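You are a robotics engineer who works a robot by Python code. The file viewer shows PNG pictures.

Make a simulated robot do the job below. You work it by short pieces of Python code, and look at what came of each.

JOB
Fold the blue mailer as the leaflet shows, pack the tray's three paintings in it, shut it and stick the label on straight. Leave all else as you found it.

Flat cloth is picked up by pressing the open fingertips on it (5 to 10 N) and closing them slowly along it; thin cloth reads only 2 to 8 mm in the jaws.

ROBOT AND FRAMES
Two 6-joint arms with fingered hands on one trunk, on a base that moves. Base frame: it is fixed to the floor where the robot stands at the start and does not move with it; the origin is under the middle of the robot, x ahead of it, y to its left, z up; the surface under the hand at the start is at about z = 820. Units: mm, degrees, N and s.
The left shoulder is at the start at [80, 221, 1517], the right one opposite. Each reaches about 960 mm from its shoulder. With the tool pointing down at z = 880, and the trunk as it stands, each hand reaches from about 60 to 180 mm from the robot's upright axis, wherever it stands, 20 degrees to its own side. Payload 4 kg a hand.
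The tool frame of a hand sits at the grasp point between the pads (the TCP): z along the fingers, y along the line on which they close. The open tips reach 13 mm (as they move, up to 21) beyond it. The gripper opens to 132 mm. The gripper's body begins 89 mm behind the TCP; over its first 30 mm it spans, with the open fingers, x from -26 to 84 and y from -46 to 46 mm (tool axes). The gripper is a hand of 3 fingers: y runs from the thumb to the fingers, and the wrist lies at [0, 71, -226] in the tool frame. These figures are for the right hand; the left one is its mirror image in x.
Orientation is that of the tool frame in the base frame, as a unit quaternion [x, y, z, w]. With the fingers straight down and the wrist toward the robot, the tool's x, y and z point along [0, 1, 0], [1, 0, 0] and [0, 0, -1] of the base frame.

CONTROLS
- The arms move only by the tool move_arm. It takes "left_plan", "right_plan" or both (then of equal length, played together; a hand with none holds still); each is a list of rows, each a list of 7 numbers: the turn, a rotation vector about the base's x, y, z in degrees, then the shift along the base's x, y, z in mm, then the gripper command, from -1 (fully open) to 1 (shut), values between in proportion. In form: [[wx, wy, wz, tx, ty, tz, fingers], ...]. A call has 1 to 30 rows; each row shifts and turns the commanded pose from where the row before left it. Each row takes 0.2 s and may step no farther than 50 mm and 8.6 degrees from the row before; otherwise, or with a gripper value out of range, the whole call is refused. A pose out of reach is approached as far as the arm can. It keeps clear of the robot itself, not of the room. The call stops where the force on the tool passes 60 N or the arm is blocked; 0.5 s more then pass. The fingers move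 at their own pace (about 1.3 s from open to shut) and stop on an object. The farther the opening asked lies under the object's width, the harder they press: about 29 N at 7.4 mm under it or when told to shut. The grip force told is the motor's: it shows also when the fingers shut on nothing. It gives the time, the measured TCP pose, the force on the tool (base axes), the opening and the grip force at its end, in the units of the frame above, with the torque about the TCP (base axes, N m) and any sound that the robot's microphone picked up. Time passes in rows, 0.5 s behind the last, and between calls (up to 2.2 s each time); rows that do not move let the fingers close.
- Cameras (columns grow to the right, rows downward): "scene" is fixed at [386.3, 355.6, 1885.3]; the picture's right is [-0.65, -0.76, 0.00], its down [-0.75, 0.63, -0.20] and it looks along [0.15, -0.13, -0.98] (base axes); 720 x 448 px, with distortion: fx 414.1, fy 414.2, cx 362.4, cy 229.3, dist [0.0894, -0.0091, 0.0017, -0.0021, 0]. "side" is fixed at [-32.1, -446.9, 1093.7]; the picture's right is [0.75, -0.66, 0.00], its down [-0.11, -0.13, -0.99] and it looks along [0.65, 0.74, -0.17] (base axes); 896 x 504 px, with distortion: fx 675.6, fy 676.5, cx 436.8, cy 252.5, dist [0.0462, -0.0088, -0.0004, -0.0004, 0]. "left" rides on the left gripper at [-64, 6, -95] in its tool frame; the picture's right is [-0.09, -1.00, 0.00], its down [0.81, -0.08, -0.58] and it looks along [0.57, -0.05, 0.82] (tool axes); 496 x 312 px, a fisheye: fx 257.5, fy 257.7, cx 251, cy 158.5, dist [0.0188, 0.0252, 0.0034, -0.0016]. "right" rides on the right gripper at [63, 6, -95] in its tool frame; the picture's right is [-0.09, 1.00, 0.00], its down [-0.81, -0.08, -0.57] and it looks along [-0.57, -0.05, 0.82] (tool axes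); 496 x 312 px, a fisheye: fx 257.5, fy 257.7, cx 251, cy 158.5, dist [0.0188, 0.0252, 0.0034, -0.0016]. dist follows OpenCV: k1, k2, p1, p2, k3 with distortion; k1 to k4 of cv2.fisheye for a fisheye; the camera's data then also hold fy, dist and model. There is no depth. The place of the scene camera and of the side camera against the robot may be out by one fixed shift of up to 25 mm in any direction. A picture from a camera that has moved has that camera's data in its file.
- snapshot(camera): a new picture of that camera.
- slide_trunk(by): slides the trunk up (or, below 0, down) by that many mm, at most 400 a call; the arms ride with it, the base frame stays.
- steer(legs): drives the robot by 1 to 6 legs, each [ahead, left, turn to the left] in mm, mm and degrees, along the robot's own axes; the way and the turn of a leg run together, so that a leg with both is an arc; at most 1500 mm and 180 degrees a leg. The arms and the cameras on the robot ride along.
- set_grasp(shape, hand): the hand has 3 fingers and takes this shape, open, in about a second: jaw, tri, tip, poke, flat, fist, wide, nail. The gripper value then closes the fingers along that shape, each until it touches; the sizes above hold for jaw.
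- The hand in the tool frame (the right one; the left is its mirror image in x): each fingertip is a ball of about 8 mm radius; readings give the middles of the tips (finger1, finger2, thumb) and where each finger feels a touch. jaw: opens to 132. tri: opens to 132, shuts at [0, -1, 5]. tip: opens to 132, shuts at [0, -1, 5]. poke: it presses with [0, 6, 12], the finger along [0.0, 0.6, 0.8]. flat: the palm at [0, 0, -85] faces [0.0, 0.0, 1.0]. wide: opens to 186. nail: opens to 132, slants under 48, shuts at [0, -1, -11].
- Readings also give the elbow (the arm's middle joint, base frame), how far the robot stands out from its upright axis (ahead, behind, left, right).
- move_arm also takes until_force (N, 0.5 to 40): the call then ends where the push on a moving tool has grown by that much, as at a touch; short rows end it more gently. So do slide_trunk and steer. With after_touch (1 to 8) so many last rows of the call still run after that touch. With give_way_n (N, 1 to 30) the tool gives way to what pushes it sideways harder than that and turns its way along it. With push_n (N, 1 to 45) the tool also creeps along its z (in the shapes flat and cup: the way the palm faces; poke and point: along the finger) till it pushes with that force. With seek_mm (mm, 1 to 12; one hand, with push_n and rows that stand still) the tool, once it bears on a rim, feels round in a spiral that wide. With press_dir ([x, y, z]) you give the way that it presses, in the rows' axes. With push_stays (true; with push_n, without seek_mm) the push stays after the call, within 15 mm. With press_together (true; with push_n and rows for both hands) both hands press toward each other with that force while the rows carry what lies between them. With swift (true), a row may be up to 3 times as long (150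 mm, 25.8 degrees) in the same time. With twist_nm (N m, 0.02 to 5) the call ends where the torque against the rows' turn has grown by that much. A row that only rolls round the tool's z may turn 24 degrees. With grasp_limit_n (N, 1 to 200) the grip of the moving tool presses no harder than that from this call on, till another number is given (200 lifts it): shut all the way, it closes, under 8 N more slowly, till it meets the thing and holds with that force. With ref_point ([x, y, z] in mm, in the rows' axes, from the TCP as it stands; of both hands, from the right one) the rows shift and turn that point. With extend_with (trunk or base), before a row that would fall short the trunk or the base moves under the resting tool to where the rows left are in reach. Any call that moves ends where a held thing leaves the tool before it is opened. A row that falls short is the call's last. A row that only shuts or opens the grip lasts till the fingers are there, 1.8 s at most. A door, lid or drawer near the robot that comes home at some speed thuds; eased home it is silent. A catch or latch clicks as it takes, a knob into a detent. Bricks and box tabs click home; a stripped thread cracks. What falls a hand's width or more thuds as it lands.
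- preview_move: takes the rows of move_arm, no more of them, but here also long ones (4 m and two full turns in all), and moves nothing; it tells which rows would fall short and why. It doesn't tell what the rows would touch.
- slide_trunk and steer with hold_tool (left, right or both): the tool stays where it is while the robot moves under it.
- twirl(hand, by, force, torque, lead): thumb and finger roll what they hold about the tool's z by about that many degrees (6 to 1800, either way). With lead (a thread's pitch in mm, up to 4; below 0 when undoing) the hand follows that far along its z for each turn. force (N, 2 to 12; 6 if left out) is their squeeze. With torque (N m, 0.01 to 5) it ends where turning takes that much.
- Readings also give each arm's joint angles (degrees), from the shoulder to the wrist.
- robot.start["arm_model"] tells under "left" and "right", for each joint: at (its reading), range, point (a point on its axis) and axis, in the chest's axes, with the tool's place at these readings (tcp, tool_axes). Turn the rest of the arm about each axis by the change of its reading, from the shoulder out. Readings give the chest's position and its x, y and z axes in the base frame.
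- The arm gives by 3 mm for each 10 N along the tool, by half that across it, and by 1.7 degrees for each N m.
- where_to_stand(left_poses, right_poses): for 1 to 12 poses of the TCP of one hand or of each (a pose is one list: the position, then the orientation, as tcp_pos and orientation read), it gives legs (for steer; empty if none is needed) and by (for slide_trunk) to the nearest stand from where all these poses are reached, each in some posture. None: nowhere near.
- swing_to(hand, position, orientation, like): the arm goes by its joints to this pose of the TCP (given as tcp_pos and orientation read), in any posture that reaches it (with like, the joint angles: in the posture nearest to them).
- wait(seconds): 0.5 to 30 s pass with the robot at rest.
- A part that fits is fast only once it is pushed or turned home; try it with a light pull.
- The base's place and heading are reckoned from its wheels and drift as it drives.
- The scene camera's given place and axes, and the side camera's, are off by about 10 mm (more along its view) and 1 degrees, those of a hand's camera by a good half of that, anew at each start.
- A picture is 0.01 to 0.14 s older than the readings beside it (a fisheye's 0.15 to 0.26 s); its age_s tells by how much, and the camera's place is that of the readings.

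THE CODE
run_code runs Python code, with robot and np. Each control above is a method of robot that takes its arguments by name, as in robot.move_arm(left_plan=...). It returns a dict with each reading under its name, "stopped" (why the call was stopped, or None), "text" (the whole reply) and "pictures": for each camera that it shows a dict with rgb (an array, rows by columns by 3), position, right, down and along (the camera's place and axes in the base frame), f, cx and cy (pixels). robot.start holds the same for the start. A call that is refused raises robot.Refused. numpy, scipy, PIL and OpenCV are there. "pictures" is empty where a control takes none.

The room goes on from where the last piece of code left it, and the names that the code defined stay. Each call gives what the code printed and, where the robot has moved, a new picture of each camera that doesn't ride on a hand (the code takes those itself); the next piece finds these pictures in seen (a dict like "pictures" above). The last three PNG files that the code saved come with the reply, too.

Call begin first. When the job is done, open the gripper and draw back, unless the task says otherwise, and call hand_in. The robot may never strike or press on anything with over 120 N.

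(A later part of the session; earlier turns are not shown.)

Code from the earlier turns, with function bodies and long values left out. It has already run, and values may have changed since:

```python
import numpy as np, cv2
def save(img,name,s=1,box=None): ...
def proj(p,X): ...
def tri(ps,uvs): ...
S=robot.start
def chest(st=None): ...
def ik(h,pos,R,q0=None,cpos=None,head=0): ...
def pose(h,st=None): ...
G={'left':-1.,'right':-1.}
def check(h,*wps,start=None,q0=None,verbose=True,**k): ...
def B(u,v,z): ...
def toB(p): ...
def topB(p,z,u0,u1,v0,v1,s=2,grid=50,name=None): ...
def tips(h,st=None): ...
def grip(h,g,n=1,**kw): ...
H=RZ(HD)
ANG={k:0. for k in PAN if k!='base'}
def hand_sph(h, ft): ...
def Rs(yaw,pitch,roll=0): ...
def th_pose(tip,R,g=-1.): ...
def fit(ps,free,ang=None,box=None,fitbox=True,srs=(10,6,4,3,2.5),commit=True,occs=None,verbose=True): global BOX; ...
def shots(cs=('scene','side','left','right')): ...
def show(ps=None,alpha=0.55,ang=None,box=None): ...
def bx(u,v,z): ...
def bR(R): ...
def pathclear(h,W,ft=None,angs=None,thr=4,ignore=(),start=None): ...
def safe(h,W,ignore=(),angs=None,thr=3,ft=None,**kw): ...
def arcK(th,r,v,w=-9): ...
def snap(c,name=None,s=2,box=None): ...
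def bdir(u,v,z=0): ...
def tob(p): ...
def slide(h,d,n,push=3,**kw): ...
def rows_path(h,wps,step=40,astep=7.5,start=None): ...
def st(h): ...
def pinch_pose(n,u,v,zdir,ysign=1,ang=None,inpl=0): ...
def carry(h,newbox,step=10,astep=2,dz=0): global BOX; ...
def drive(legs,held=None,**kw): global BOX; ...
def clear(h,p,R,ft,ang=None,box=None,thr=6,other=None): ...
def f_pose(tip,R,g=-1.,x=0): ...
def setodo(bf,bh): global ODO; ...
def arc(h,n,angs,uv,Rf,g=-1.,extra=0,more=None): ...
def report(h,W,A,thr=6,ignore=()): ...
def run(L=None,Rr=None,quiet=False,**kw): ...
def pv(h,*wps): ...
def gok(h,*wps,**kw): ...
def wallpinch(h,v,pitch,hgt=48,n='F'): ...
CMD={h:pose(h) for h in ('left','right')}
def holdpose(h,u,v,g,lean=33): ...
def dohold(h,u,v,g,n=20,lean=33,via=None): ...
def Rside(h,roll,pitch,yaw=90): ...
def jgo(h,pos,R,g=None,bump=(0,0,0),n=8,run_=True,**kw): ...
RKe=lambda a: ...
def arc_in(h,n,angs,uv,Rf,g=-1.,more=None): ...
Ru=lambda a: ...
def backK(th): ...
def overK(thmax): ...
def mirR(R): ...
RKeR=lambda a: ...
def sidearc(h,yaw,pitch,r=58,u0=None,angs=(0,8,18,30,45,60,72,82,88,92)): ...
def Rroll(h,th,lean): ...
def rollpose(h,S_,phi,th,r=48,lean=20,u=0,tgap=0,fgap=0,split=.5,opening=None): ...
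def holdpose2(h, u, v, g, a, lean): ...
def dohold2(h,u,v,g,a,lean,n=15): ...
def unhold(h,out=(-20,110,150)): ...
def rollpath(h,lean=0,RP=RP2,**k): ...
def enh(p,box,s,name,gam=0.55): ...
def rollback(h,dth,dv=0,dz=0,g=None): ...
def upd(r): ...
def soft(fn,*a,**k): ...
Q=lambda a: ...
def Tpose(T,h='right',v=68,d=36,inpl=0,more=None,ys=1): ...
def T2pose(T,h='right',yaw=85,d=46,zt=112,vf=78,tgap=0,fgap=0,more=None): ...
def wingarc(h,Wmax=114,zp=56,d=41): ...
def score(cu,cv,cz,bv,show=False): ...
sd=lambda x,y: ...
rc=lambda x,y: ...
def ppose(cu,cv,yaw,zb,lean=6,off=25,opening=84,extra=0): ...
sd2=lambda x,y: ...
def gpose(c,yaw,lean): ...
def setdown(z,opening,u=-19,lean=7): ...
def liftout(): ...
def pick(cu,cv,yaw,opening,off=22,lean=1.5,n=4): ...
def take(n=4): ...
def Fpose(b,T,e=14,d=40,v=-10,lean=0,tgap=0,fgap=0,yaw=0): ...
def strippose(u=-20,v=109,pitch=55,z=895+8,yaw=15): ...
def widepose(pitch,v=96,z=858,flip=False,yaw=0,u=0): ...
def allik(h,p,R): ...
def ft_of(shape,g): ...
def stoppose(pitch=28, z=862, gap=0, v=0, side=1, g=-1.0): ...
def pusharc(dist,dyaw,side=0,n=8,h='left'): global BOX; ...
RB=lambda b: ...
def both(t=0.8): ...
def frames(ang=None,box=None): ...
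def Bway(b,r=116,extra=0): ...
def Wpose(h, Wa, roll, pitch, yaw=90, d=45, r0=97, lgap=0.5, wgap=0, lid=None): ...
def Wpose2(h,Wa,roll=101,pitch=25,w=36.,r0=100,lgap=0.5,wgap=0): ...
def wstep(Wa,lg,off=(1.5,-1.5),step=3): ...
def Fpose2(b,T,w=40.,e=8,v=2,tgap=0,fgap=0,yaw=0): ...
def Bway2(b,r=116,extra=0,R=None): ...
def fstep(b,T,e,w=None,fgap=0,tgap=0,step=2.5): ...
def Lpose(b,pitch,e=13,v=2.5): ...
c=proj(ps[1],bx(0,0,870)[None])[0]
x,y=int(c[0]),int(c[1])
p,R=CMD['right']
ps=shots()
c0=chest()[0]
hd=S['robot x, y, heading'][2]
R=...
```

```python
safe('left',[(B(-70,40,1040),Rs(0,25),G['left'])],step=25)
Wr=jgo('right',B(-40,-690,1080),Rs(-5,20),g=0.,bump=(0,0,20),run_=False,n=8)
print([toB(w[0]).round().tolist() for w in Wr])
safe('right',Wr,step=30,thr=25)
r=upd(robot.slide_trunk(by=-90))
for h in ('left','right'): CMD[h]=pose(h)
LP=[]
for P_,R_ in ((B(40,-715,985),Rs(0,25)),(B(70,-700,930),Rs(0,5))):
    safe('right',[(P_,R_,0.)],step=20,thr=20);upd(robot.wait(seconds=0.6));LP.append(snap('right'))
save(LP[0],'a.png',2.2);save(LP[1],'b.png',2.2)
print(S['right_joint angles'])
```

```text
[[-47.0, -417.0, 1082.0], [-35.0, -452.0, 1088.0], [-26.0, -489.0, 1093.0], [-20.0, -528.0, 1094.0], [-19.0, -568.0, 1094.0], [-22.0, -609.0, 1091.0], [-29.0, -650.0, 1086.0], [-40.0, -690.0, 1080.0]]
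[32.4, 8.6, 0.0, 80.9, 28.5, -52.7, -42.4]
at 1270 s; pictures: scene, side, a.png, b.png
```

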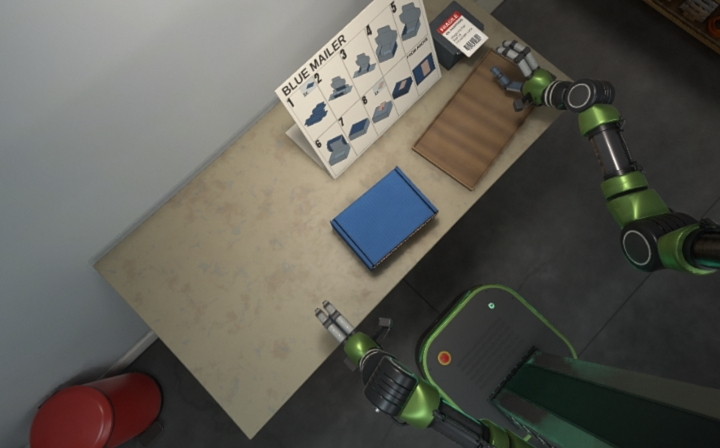

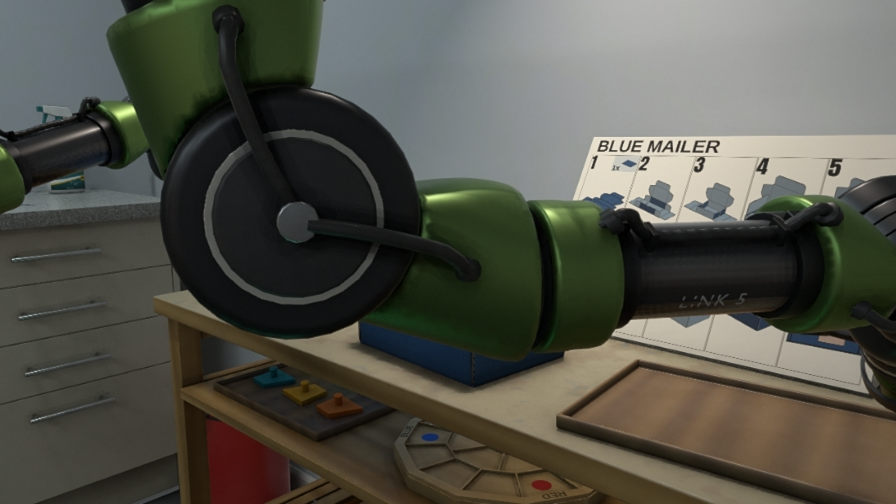

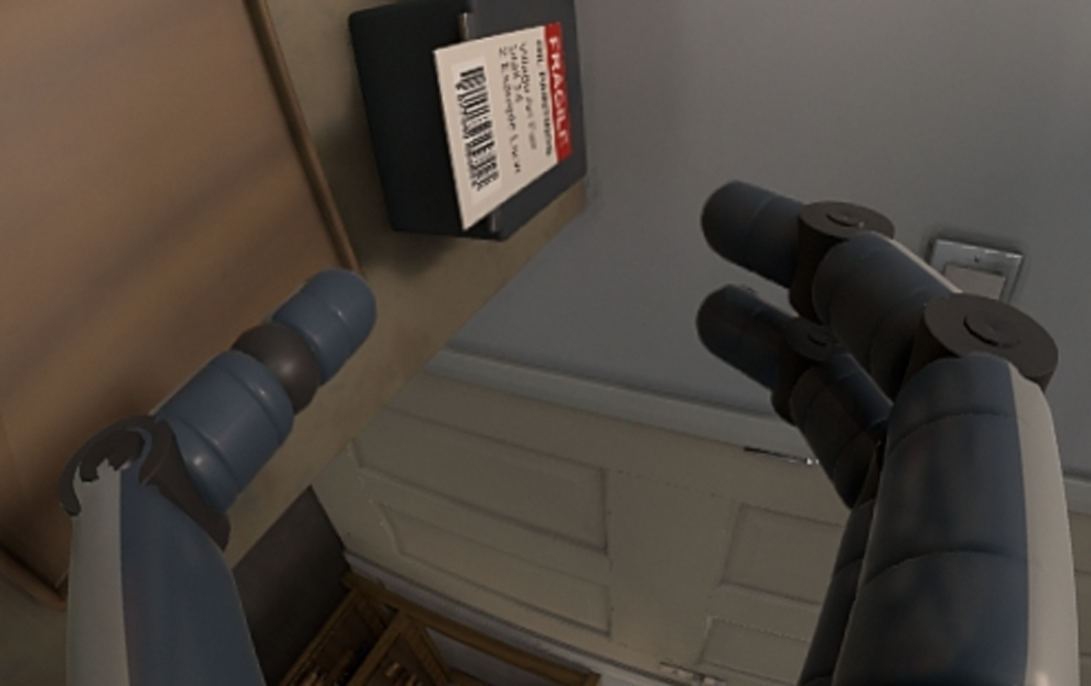

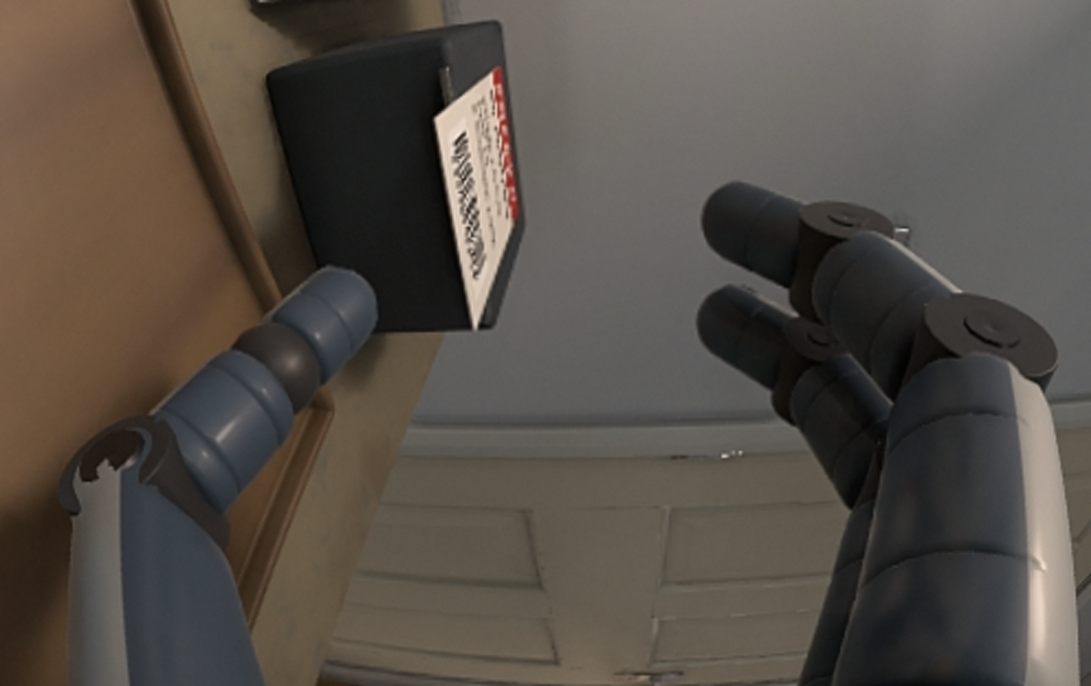

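```python
A_=[(434,50),(464,229),(572,156),(560,22),(465,13)];B_=[(434,118),(474,330),(519,213),(500,66),(444,68)]
sc=snap('scene')
SCp=[(410+x/9-0.5,y/9-0.5) for x,y in ((532,520),(709,342),(420,92),(243,268))]
for i,(a,b) in enumerate(zip(A_,B_)):
    X,e=tri(LP,[rc(*a),rc(*b)]);s=''
    if i<4:
        X2,e2=tri(LP+[sc],[rc(*a),rc(*b),SCp[i]]);s=(toB(X2).round(1),e2)
    print(i,toB(X).round(1),e,s)
enh(LP[1],(180,15,250,165),6,'a.png',0.6)
```

```text
0 [ 143.6 -678.3  895.2] [0.4, 0.4] (array([ 139.2, -677.2,  896.8]), [1.7, 0.1, 1.6])
1 [ 144.2 -754.7  895.2] [0.6, 0.6] (array([ 139.3, -751.8,  897.5]), [1.4, 1.1, 0.6])
2 [ 258.5 -756.8  896.2] [0.4, 0.4] (array([ 253.9, -754.5,  897.2]), [1.5, 0.1, 1.4])
3 [ 258.  -678.4  895.9] [0.2, 0.2] (array([ 253.5, -677.6,  896.9]), [1.3, 0.2, 1.3])
4 [ 171.6 -666.6  892.8] [0.1, 0.1]
at 1270 s; pictures: a.png
```

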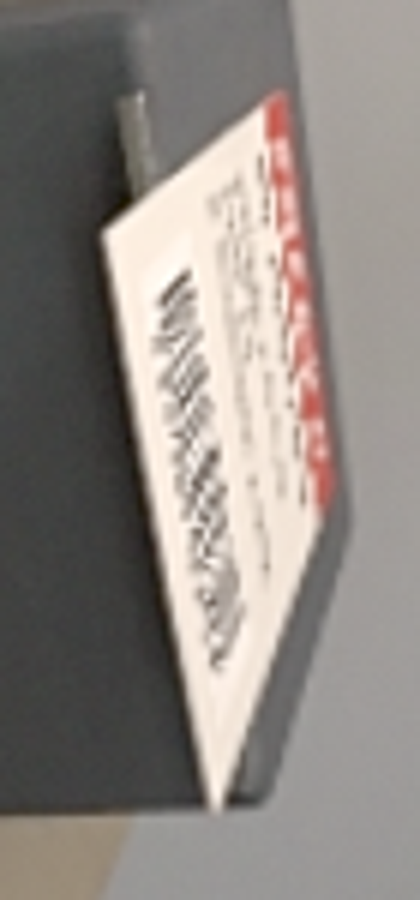

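```python
Rl_=Rs(-0.5,6);g20=1-20/66
def labpose(u,z=896,v=-715.5,g=g20): return (B(u,v,z)-Rl_@[0,-0.5,4.5],Rl_,g)
w=labpose(122)
C,r_,tag=hand_sph('right',ft_of('jaw',g20));X=toB(labpose(151)[0]+C@Rl_.T);i=np.argmin(X[:,2]-r_);print('lowest',tag[i],X[i].round(),(X[:,2]-r_).min())
safe('right',[(CMD['right'][0],CMD['right'][1],g20),labpose(95,905),w],step=8,thr=5)
upd(robot.wait(seconds=0.8));LP.append(snap('right'));save(LP[-1],'a.png',2.2)
print(toB(tips('right')).round(1),S['right_grip_width'])
```

```text
lowest t1 [ 100. -715.  853.] 842.4124284326317
[[ 124.7 -701.5  914.9]
 [ 124.5 -726.   915. ]
 [ 120.2 -714.1  877.8]] 20.8
at 1275 s; pictures: scene, side, a.png
```

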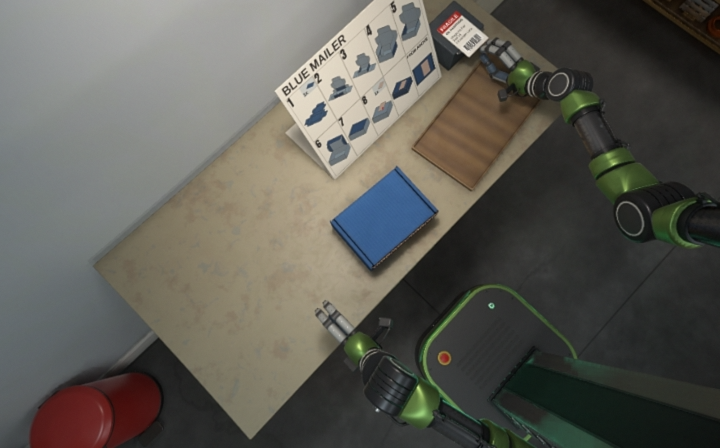

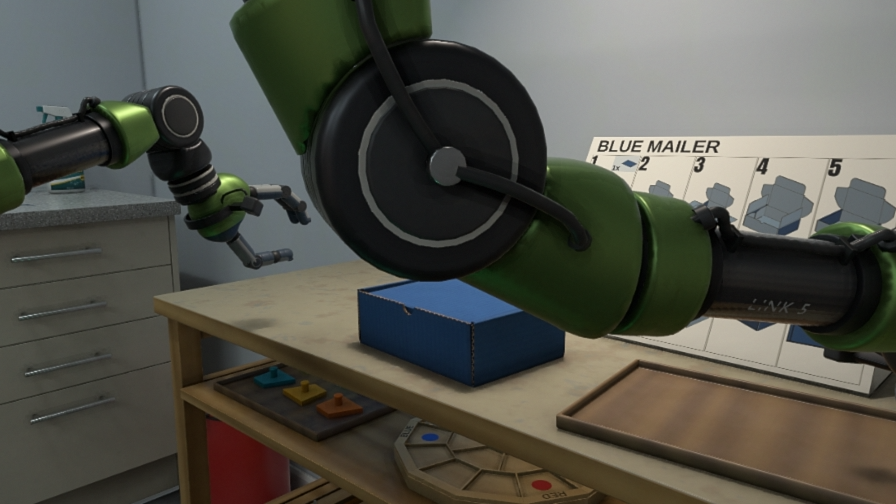

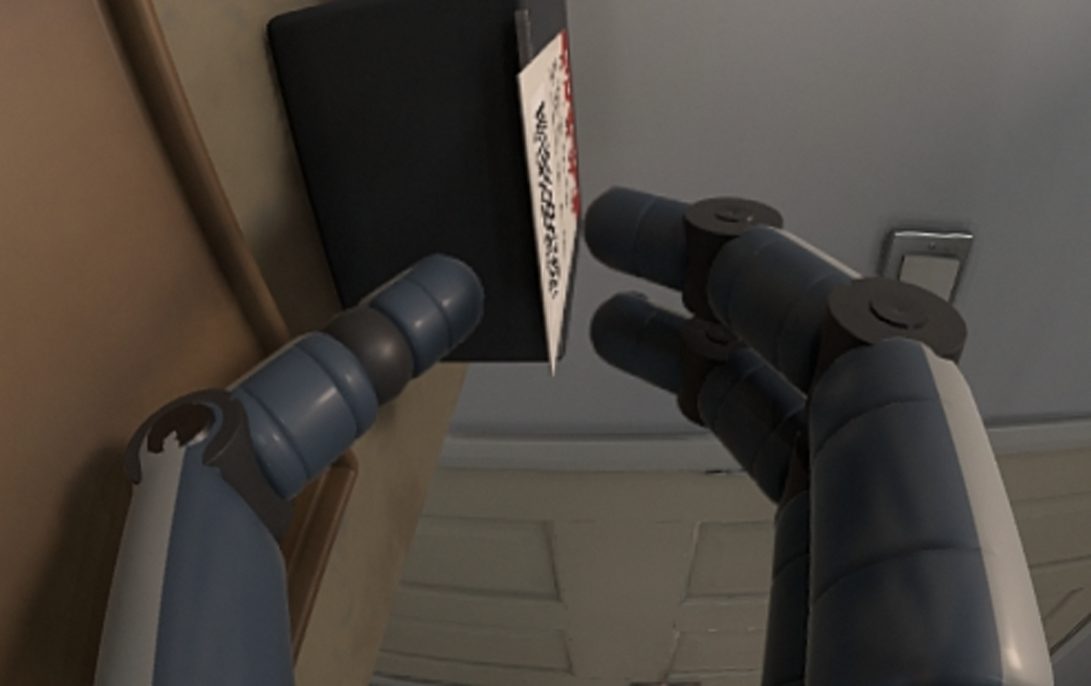

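```python
C_=[(517,75),(553,376),(580,217),(565,30),(521,10)]
LC=[]
for i in range(5):
    X,e=tri(LP,[rc(*A_[i]),rc(*B_[i]),rc(*C_[i])]);LC.append(X);print(i,toB(X).round(1),e)
ue=toB((LC[0]+LC[1])/2);print(ue)
safe('right',[labpose(ue[0]+9,ue[2],ue[1])],step=4,thr=5);print(both())
upd(robot.wait(seconds=0.5));p_=snap('right');save(p_,'a.png',2.2);print(toB(tips('right')).round(1))
```

```text
0 [ 144.5 -678.2  894.6] [0.7, 0.4, 0.7]
1 [ 144.6 -754.7  895.1] [0.7, 0.5, 0.3]
2 [ 258.7 -757.4  895.9] [0.1, 1.0, 1.2]
3 [ 259.8 -678.5  895.2] [0.3, 0.4, 0.4]
4 [ 172.2 -666.3  892.4] [0.4, 0.4, 0.7]
[ 144.6 -716.4  894.8]
[array([ 0.2, -0.1, -0. ]), array([0., 0., 0.])]
[[ 155.1 -704.4  914.6]
 [ 155.2 -728.9  914.3]
 [ 150.7 -716.5  877.3]]
at 1278 s; pictures: scene, side, a.png
```

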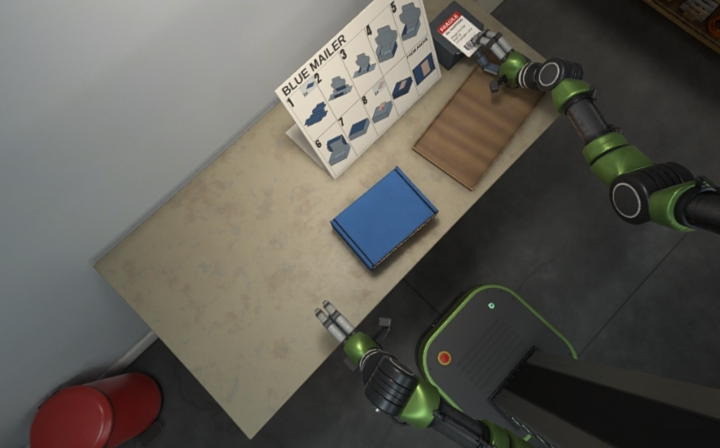

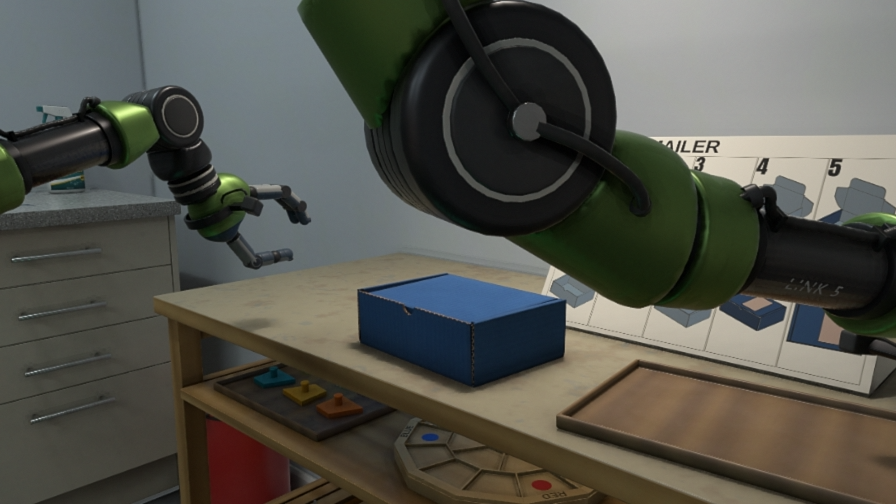

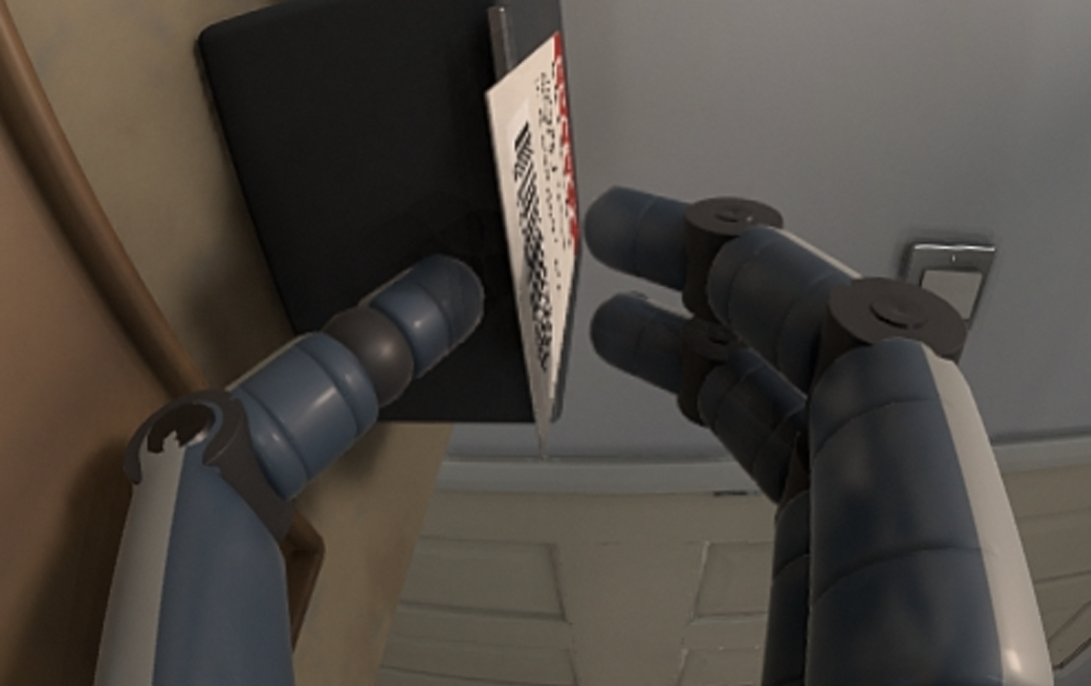

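```python
gok('right',labpose(ue[0]+10.5,ue[2]-0.7,ue[1]),step=2,quiet=True)
r=grip('right',1.,6,grasp_limit_n=10);print(S['right_grip_width'],S['right_grasp_force'],S.get('right_touch'),both())
p_=snap('right');save(p_,'a.png',2.2);print(toB(tips('right')).round(1))
```

```text
0.6 10.3 [[11.8, 1.4, 5.5], [-11.8, 0.4, 4.9], [-0.1, 0.8, 2.1]] [array([ 0.2,  0.2, -0.2]), array([ 2. , -0.2,  2. ])]
[[ 157.  -704.8  901.8]
 [ 156.9 -728.4  901.2]
 [ 153.7 -717.2  888.4]]
at 1282 s; pictures: scene, side, a.png
```

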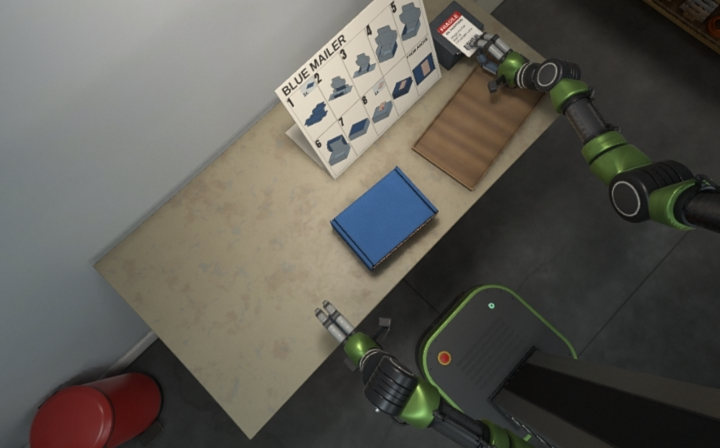

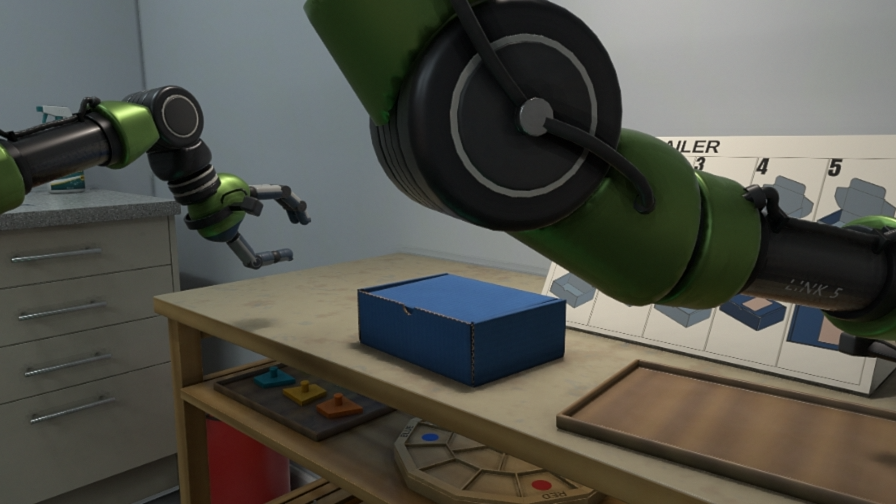

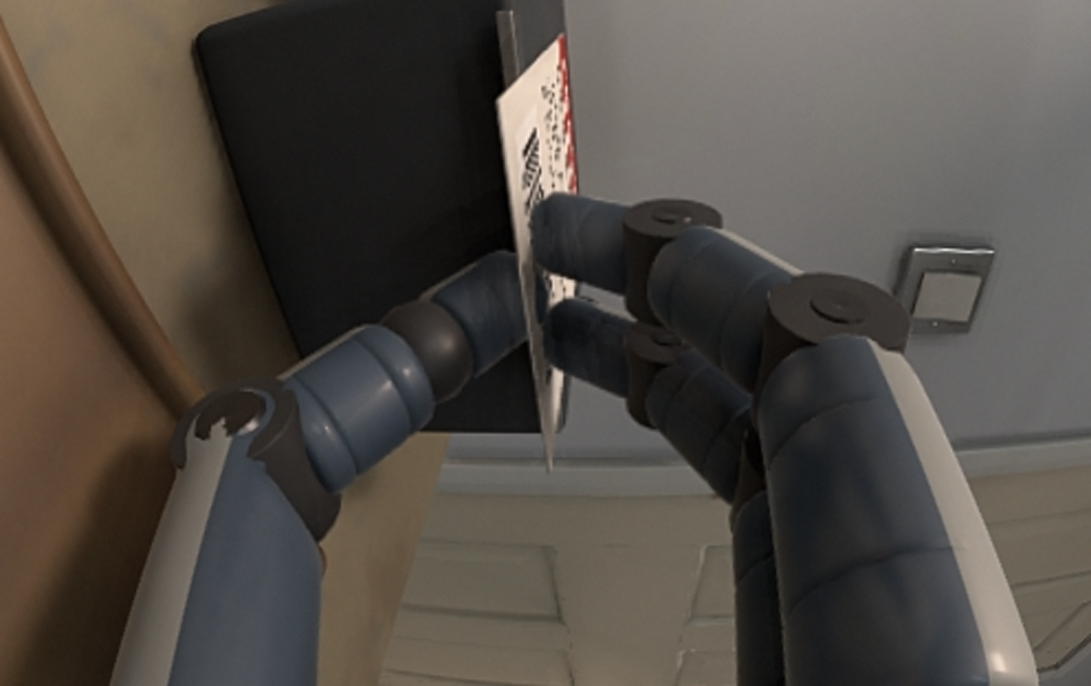

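```python
for dz,du in ((3,0),(4,0),(6,0),(8,0)):
    p,R=CMD['right'];gok('right',(p+H@np.array([du,0,dz]),R,1.),step=2,quiet=True);f=both()
    print(f[1],S['right_grip_width'],S['right_grasp_force'],S.get('right_touch'))
    if np.linalg.norm(f[1])>8: break
p_=snap('right');save(p_,'a.png',2.2);sc=snap('scene');enh(sc,(410,0,530,90),8,'b.png',0.7)
```

```text
[-0.1 -0.   0.3] 0.5 9.9 [[12.3, 1.5, 5.5], [-12.1, 0.5, 4.7], [-0.1, 0.1, 1.7]]
[0.1 0.1 0.3] 0.4 10.3 [[11.7, 0.8, 4.6], [-12.6, 0.7, 5.5], [0.0, -0.6, 3.1]]
[-0.2 -0.1 -0. ] 0.0 9.8 [[11.9, 1.9, 4.4], [-11.0, -0.5, 4.3], [0.0, 0.7, 2.8]]
[-0.  -0.   0.2] 0.0 9.9 [[12.2, 0.3, 3.9], [-10.5, 1.1, 4.0], [-0.6, 0.4, 3.2]]
at 1289 s; pictures: scene, side, a.png, b.png
```

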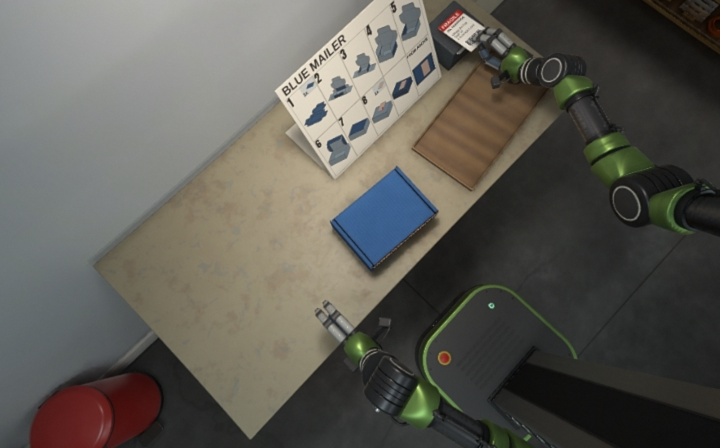

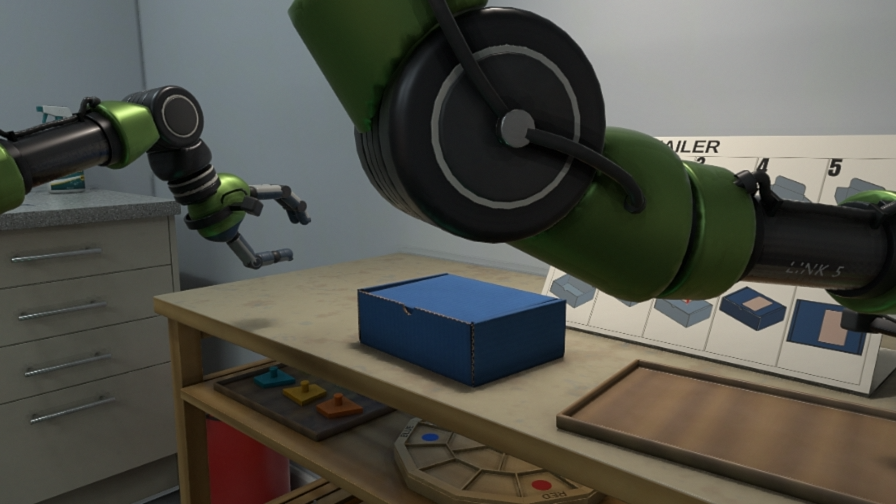

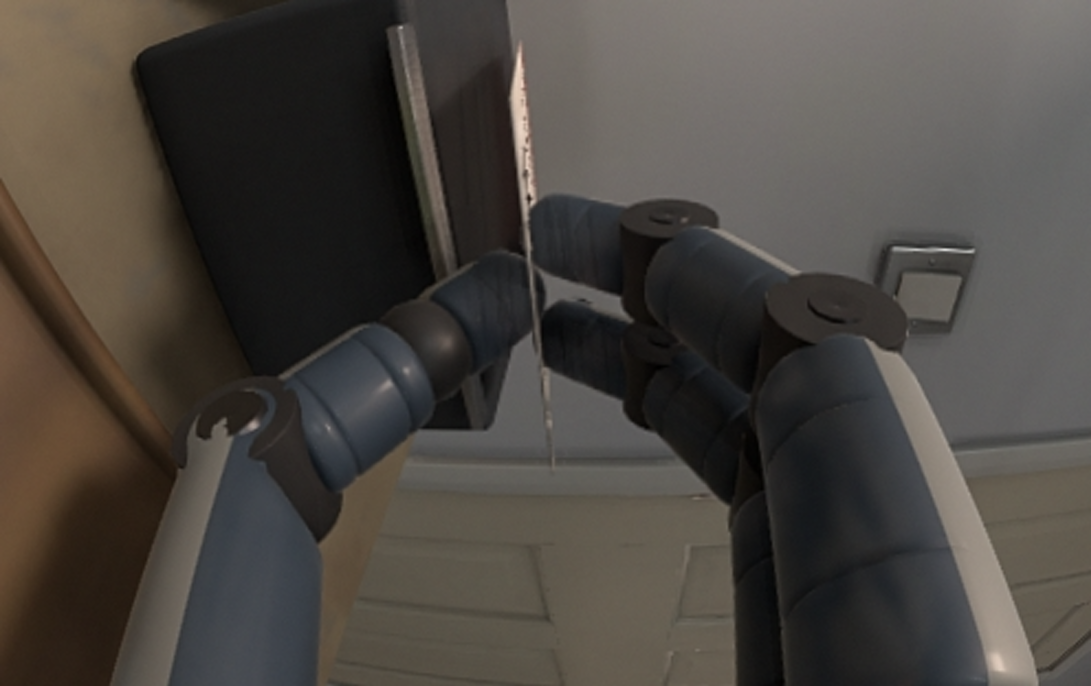

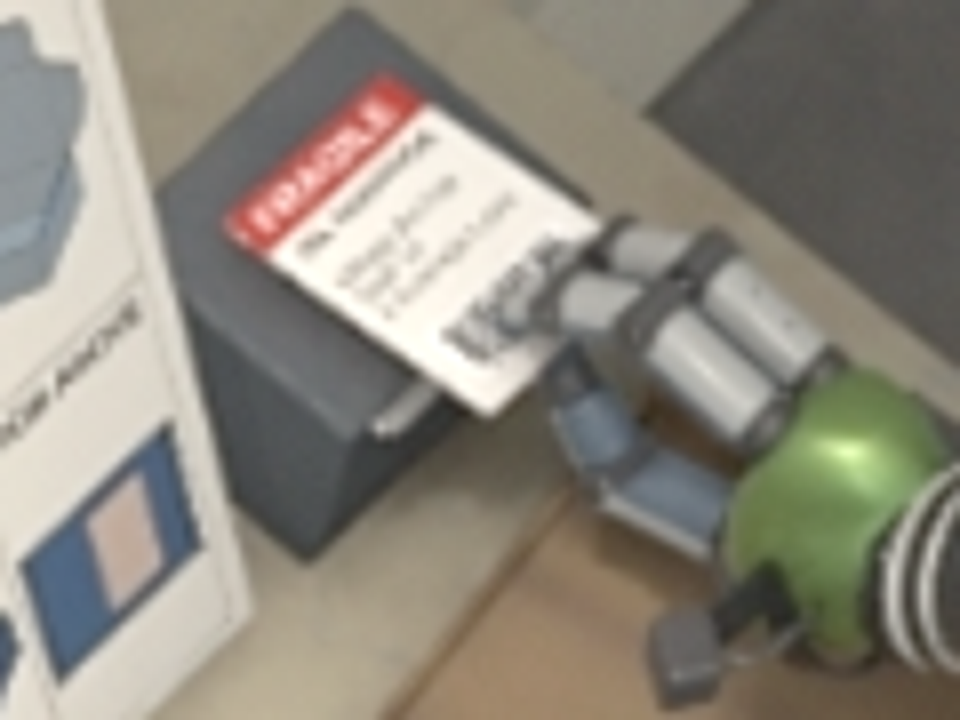

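```python
p,R=CMD['right']
def LabHold(u,v,z,th,yaw=0):
    R=bR(Rs(yaw,th));return (bx(u,v,z)-R@[0,0.3,4.],R,1.)
W=[(p+H@np.array([-20,0,50.]),R,1.),(B(-20,-680,990),Rs(-1,8),1.),(B(-55,-450,990),Rs(-3,12),1.),LabHold(-45,-20,965,18)]
print(pv('right',*W));check('right',*W)
safe('right',W,step=15,astep=4,thr=10);print(S['right_grip_width'],S.get('right_touch'))
Rk=Rside('left',8,30,84)
tgt=th_pose(bx(55,70,960),Rk,-1.)
print(allik('left',*tgt[:2]),allik('left',*th_pose(bx(48,-20,903),Rk,-1.)[:2]))
Wl=jgo('left',tgt[0],tgt[1],g=-1.,bump=(0,30,30),run_=False,n=8)
print([tob(w[0]).round().tolist() for w in Wl],pathclear('left',Wl,thr=30),pv('left',*Wl))
```

```text
None
right maxerr 0.0 at 5/18 min [-43. -18.  68. -23. -83. -38.] max [ 36.  20. 123.  25. -51.  46.] end [-43.  -0. 106. -23. -83.  46.] jump 10.0
0.0 [[10.8, 0.4, 4.0], [-11.6, 0.8, 3.4], [0.3, 0.0, 4.1]]
[[1, 28, 0, 83, -159, 102, 95], [1, 28, 0, 83, 21, -102, -85]] [[-9, 25, 0, 78, -161, 91, 101], [-9, 25, 0, 78, 19, -91, -79]]
[[-60.0, 232.0, 958.0], [-32.0, 215.0, 967.0], [-8.0, 193.0, 977.0], [12.0, 167.0, 987.0], [27.0, 137.0, 996.0], [38.0, 104.0, 1006.0], [45.0, 70.0, 1015.0], [49.0, 36.0, 1027.0]] {} None
at 1300 s; pictures: scene, side
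```

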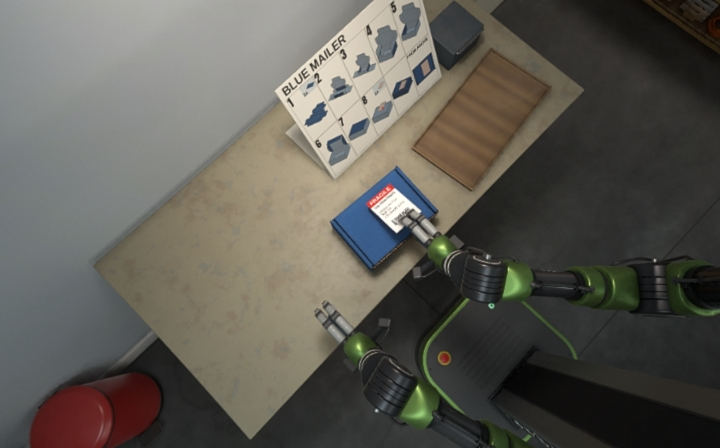

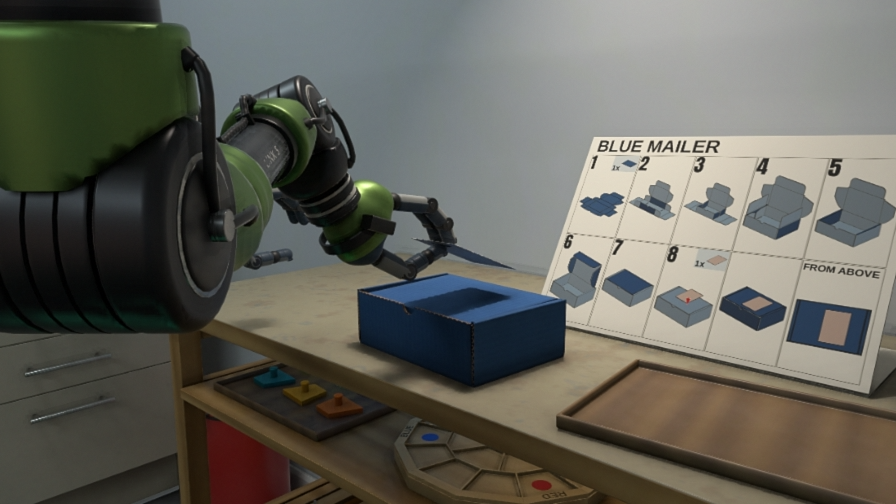

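```python
ps=shots();fit(ps[:2],[],commit=False)
enh(ps[0],(325,155,445,275),8,'a.png',0.8)
enh(ps[1],(640,260,890,380),5,'b.png',0.9)
save(ps[3],'c.png',2.2)
```

```text
fit box [   3.4 -215.8   -4.5] {} med 0.27 n 600
at 1300 s; pictures: a.png, b.png, c.png
```

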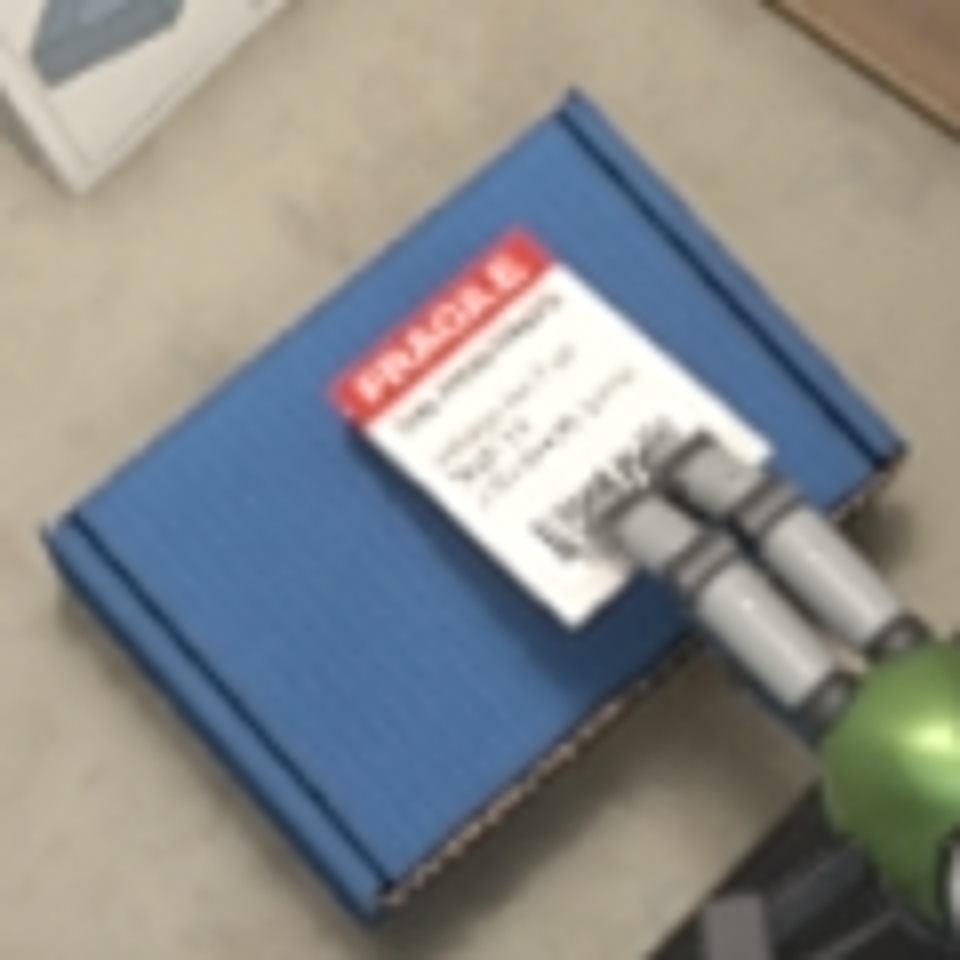

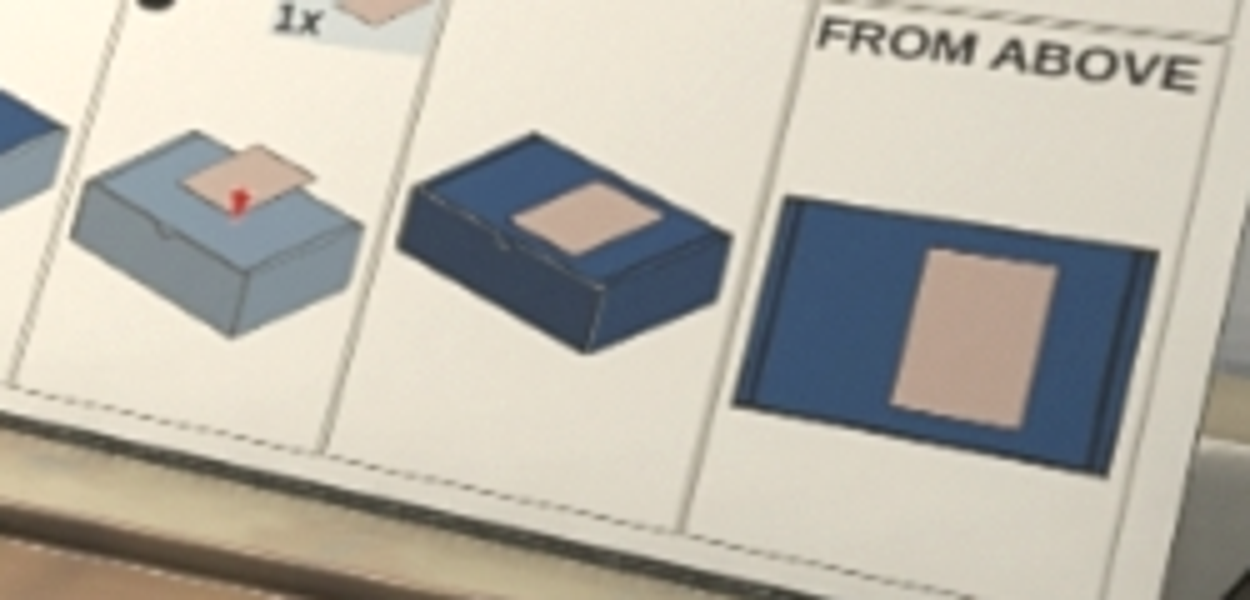

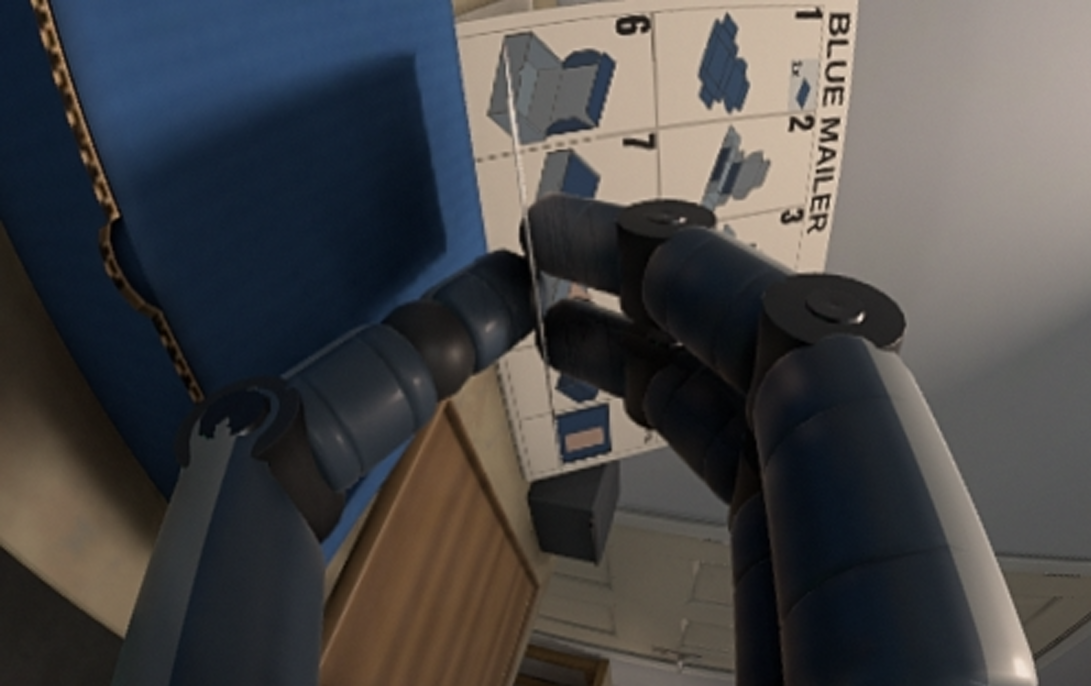

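```python
Hm=cv2.getPerspectiveTransform(np.float32([(785,197),(1159,252),(1108,477),(733,405)]),np.float32([(77.5,110),(77.5,-110),(-77.5,-110),(-77.5,110)]))
q=cv2.perspectiveTransform(np.float32([[(929,248),(1058,267),(1022,431),(890,403)]]),Hm)[0];print(q.round(1),q.mean(0))
safe('left',Wl,step=25,thr=15)
upd(robot.wait(seconds=0.6))
ps=shots();save(ps[2],'a.png',2.2);enh(ps[1],(400,215,540,315),8,'b.png',0.7);enh(ps[0],(325,155,445,275),8,'c.png',0.8)
fit(ps,[],commit=False)
```

```text
[[ 56.5  17.3]
 [ 57.  -57.6]
 [-57.9 -58.7]
 [-55.6  18.2]] [ -0.  -20.2]
fit box [   3.7 -215.2   -4.1] {} med 0.30 n 671
at 1304 s; pictures: scene, side, a.png, b.png, c.png
```

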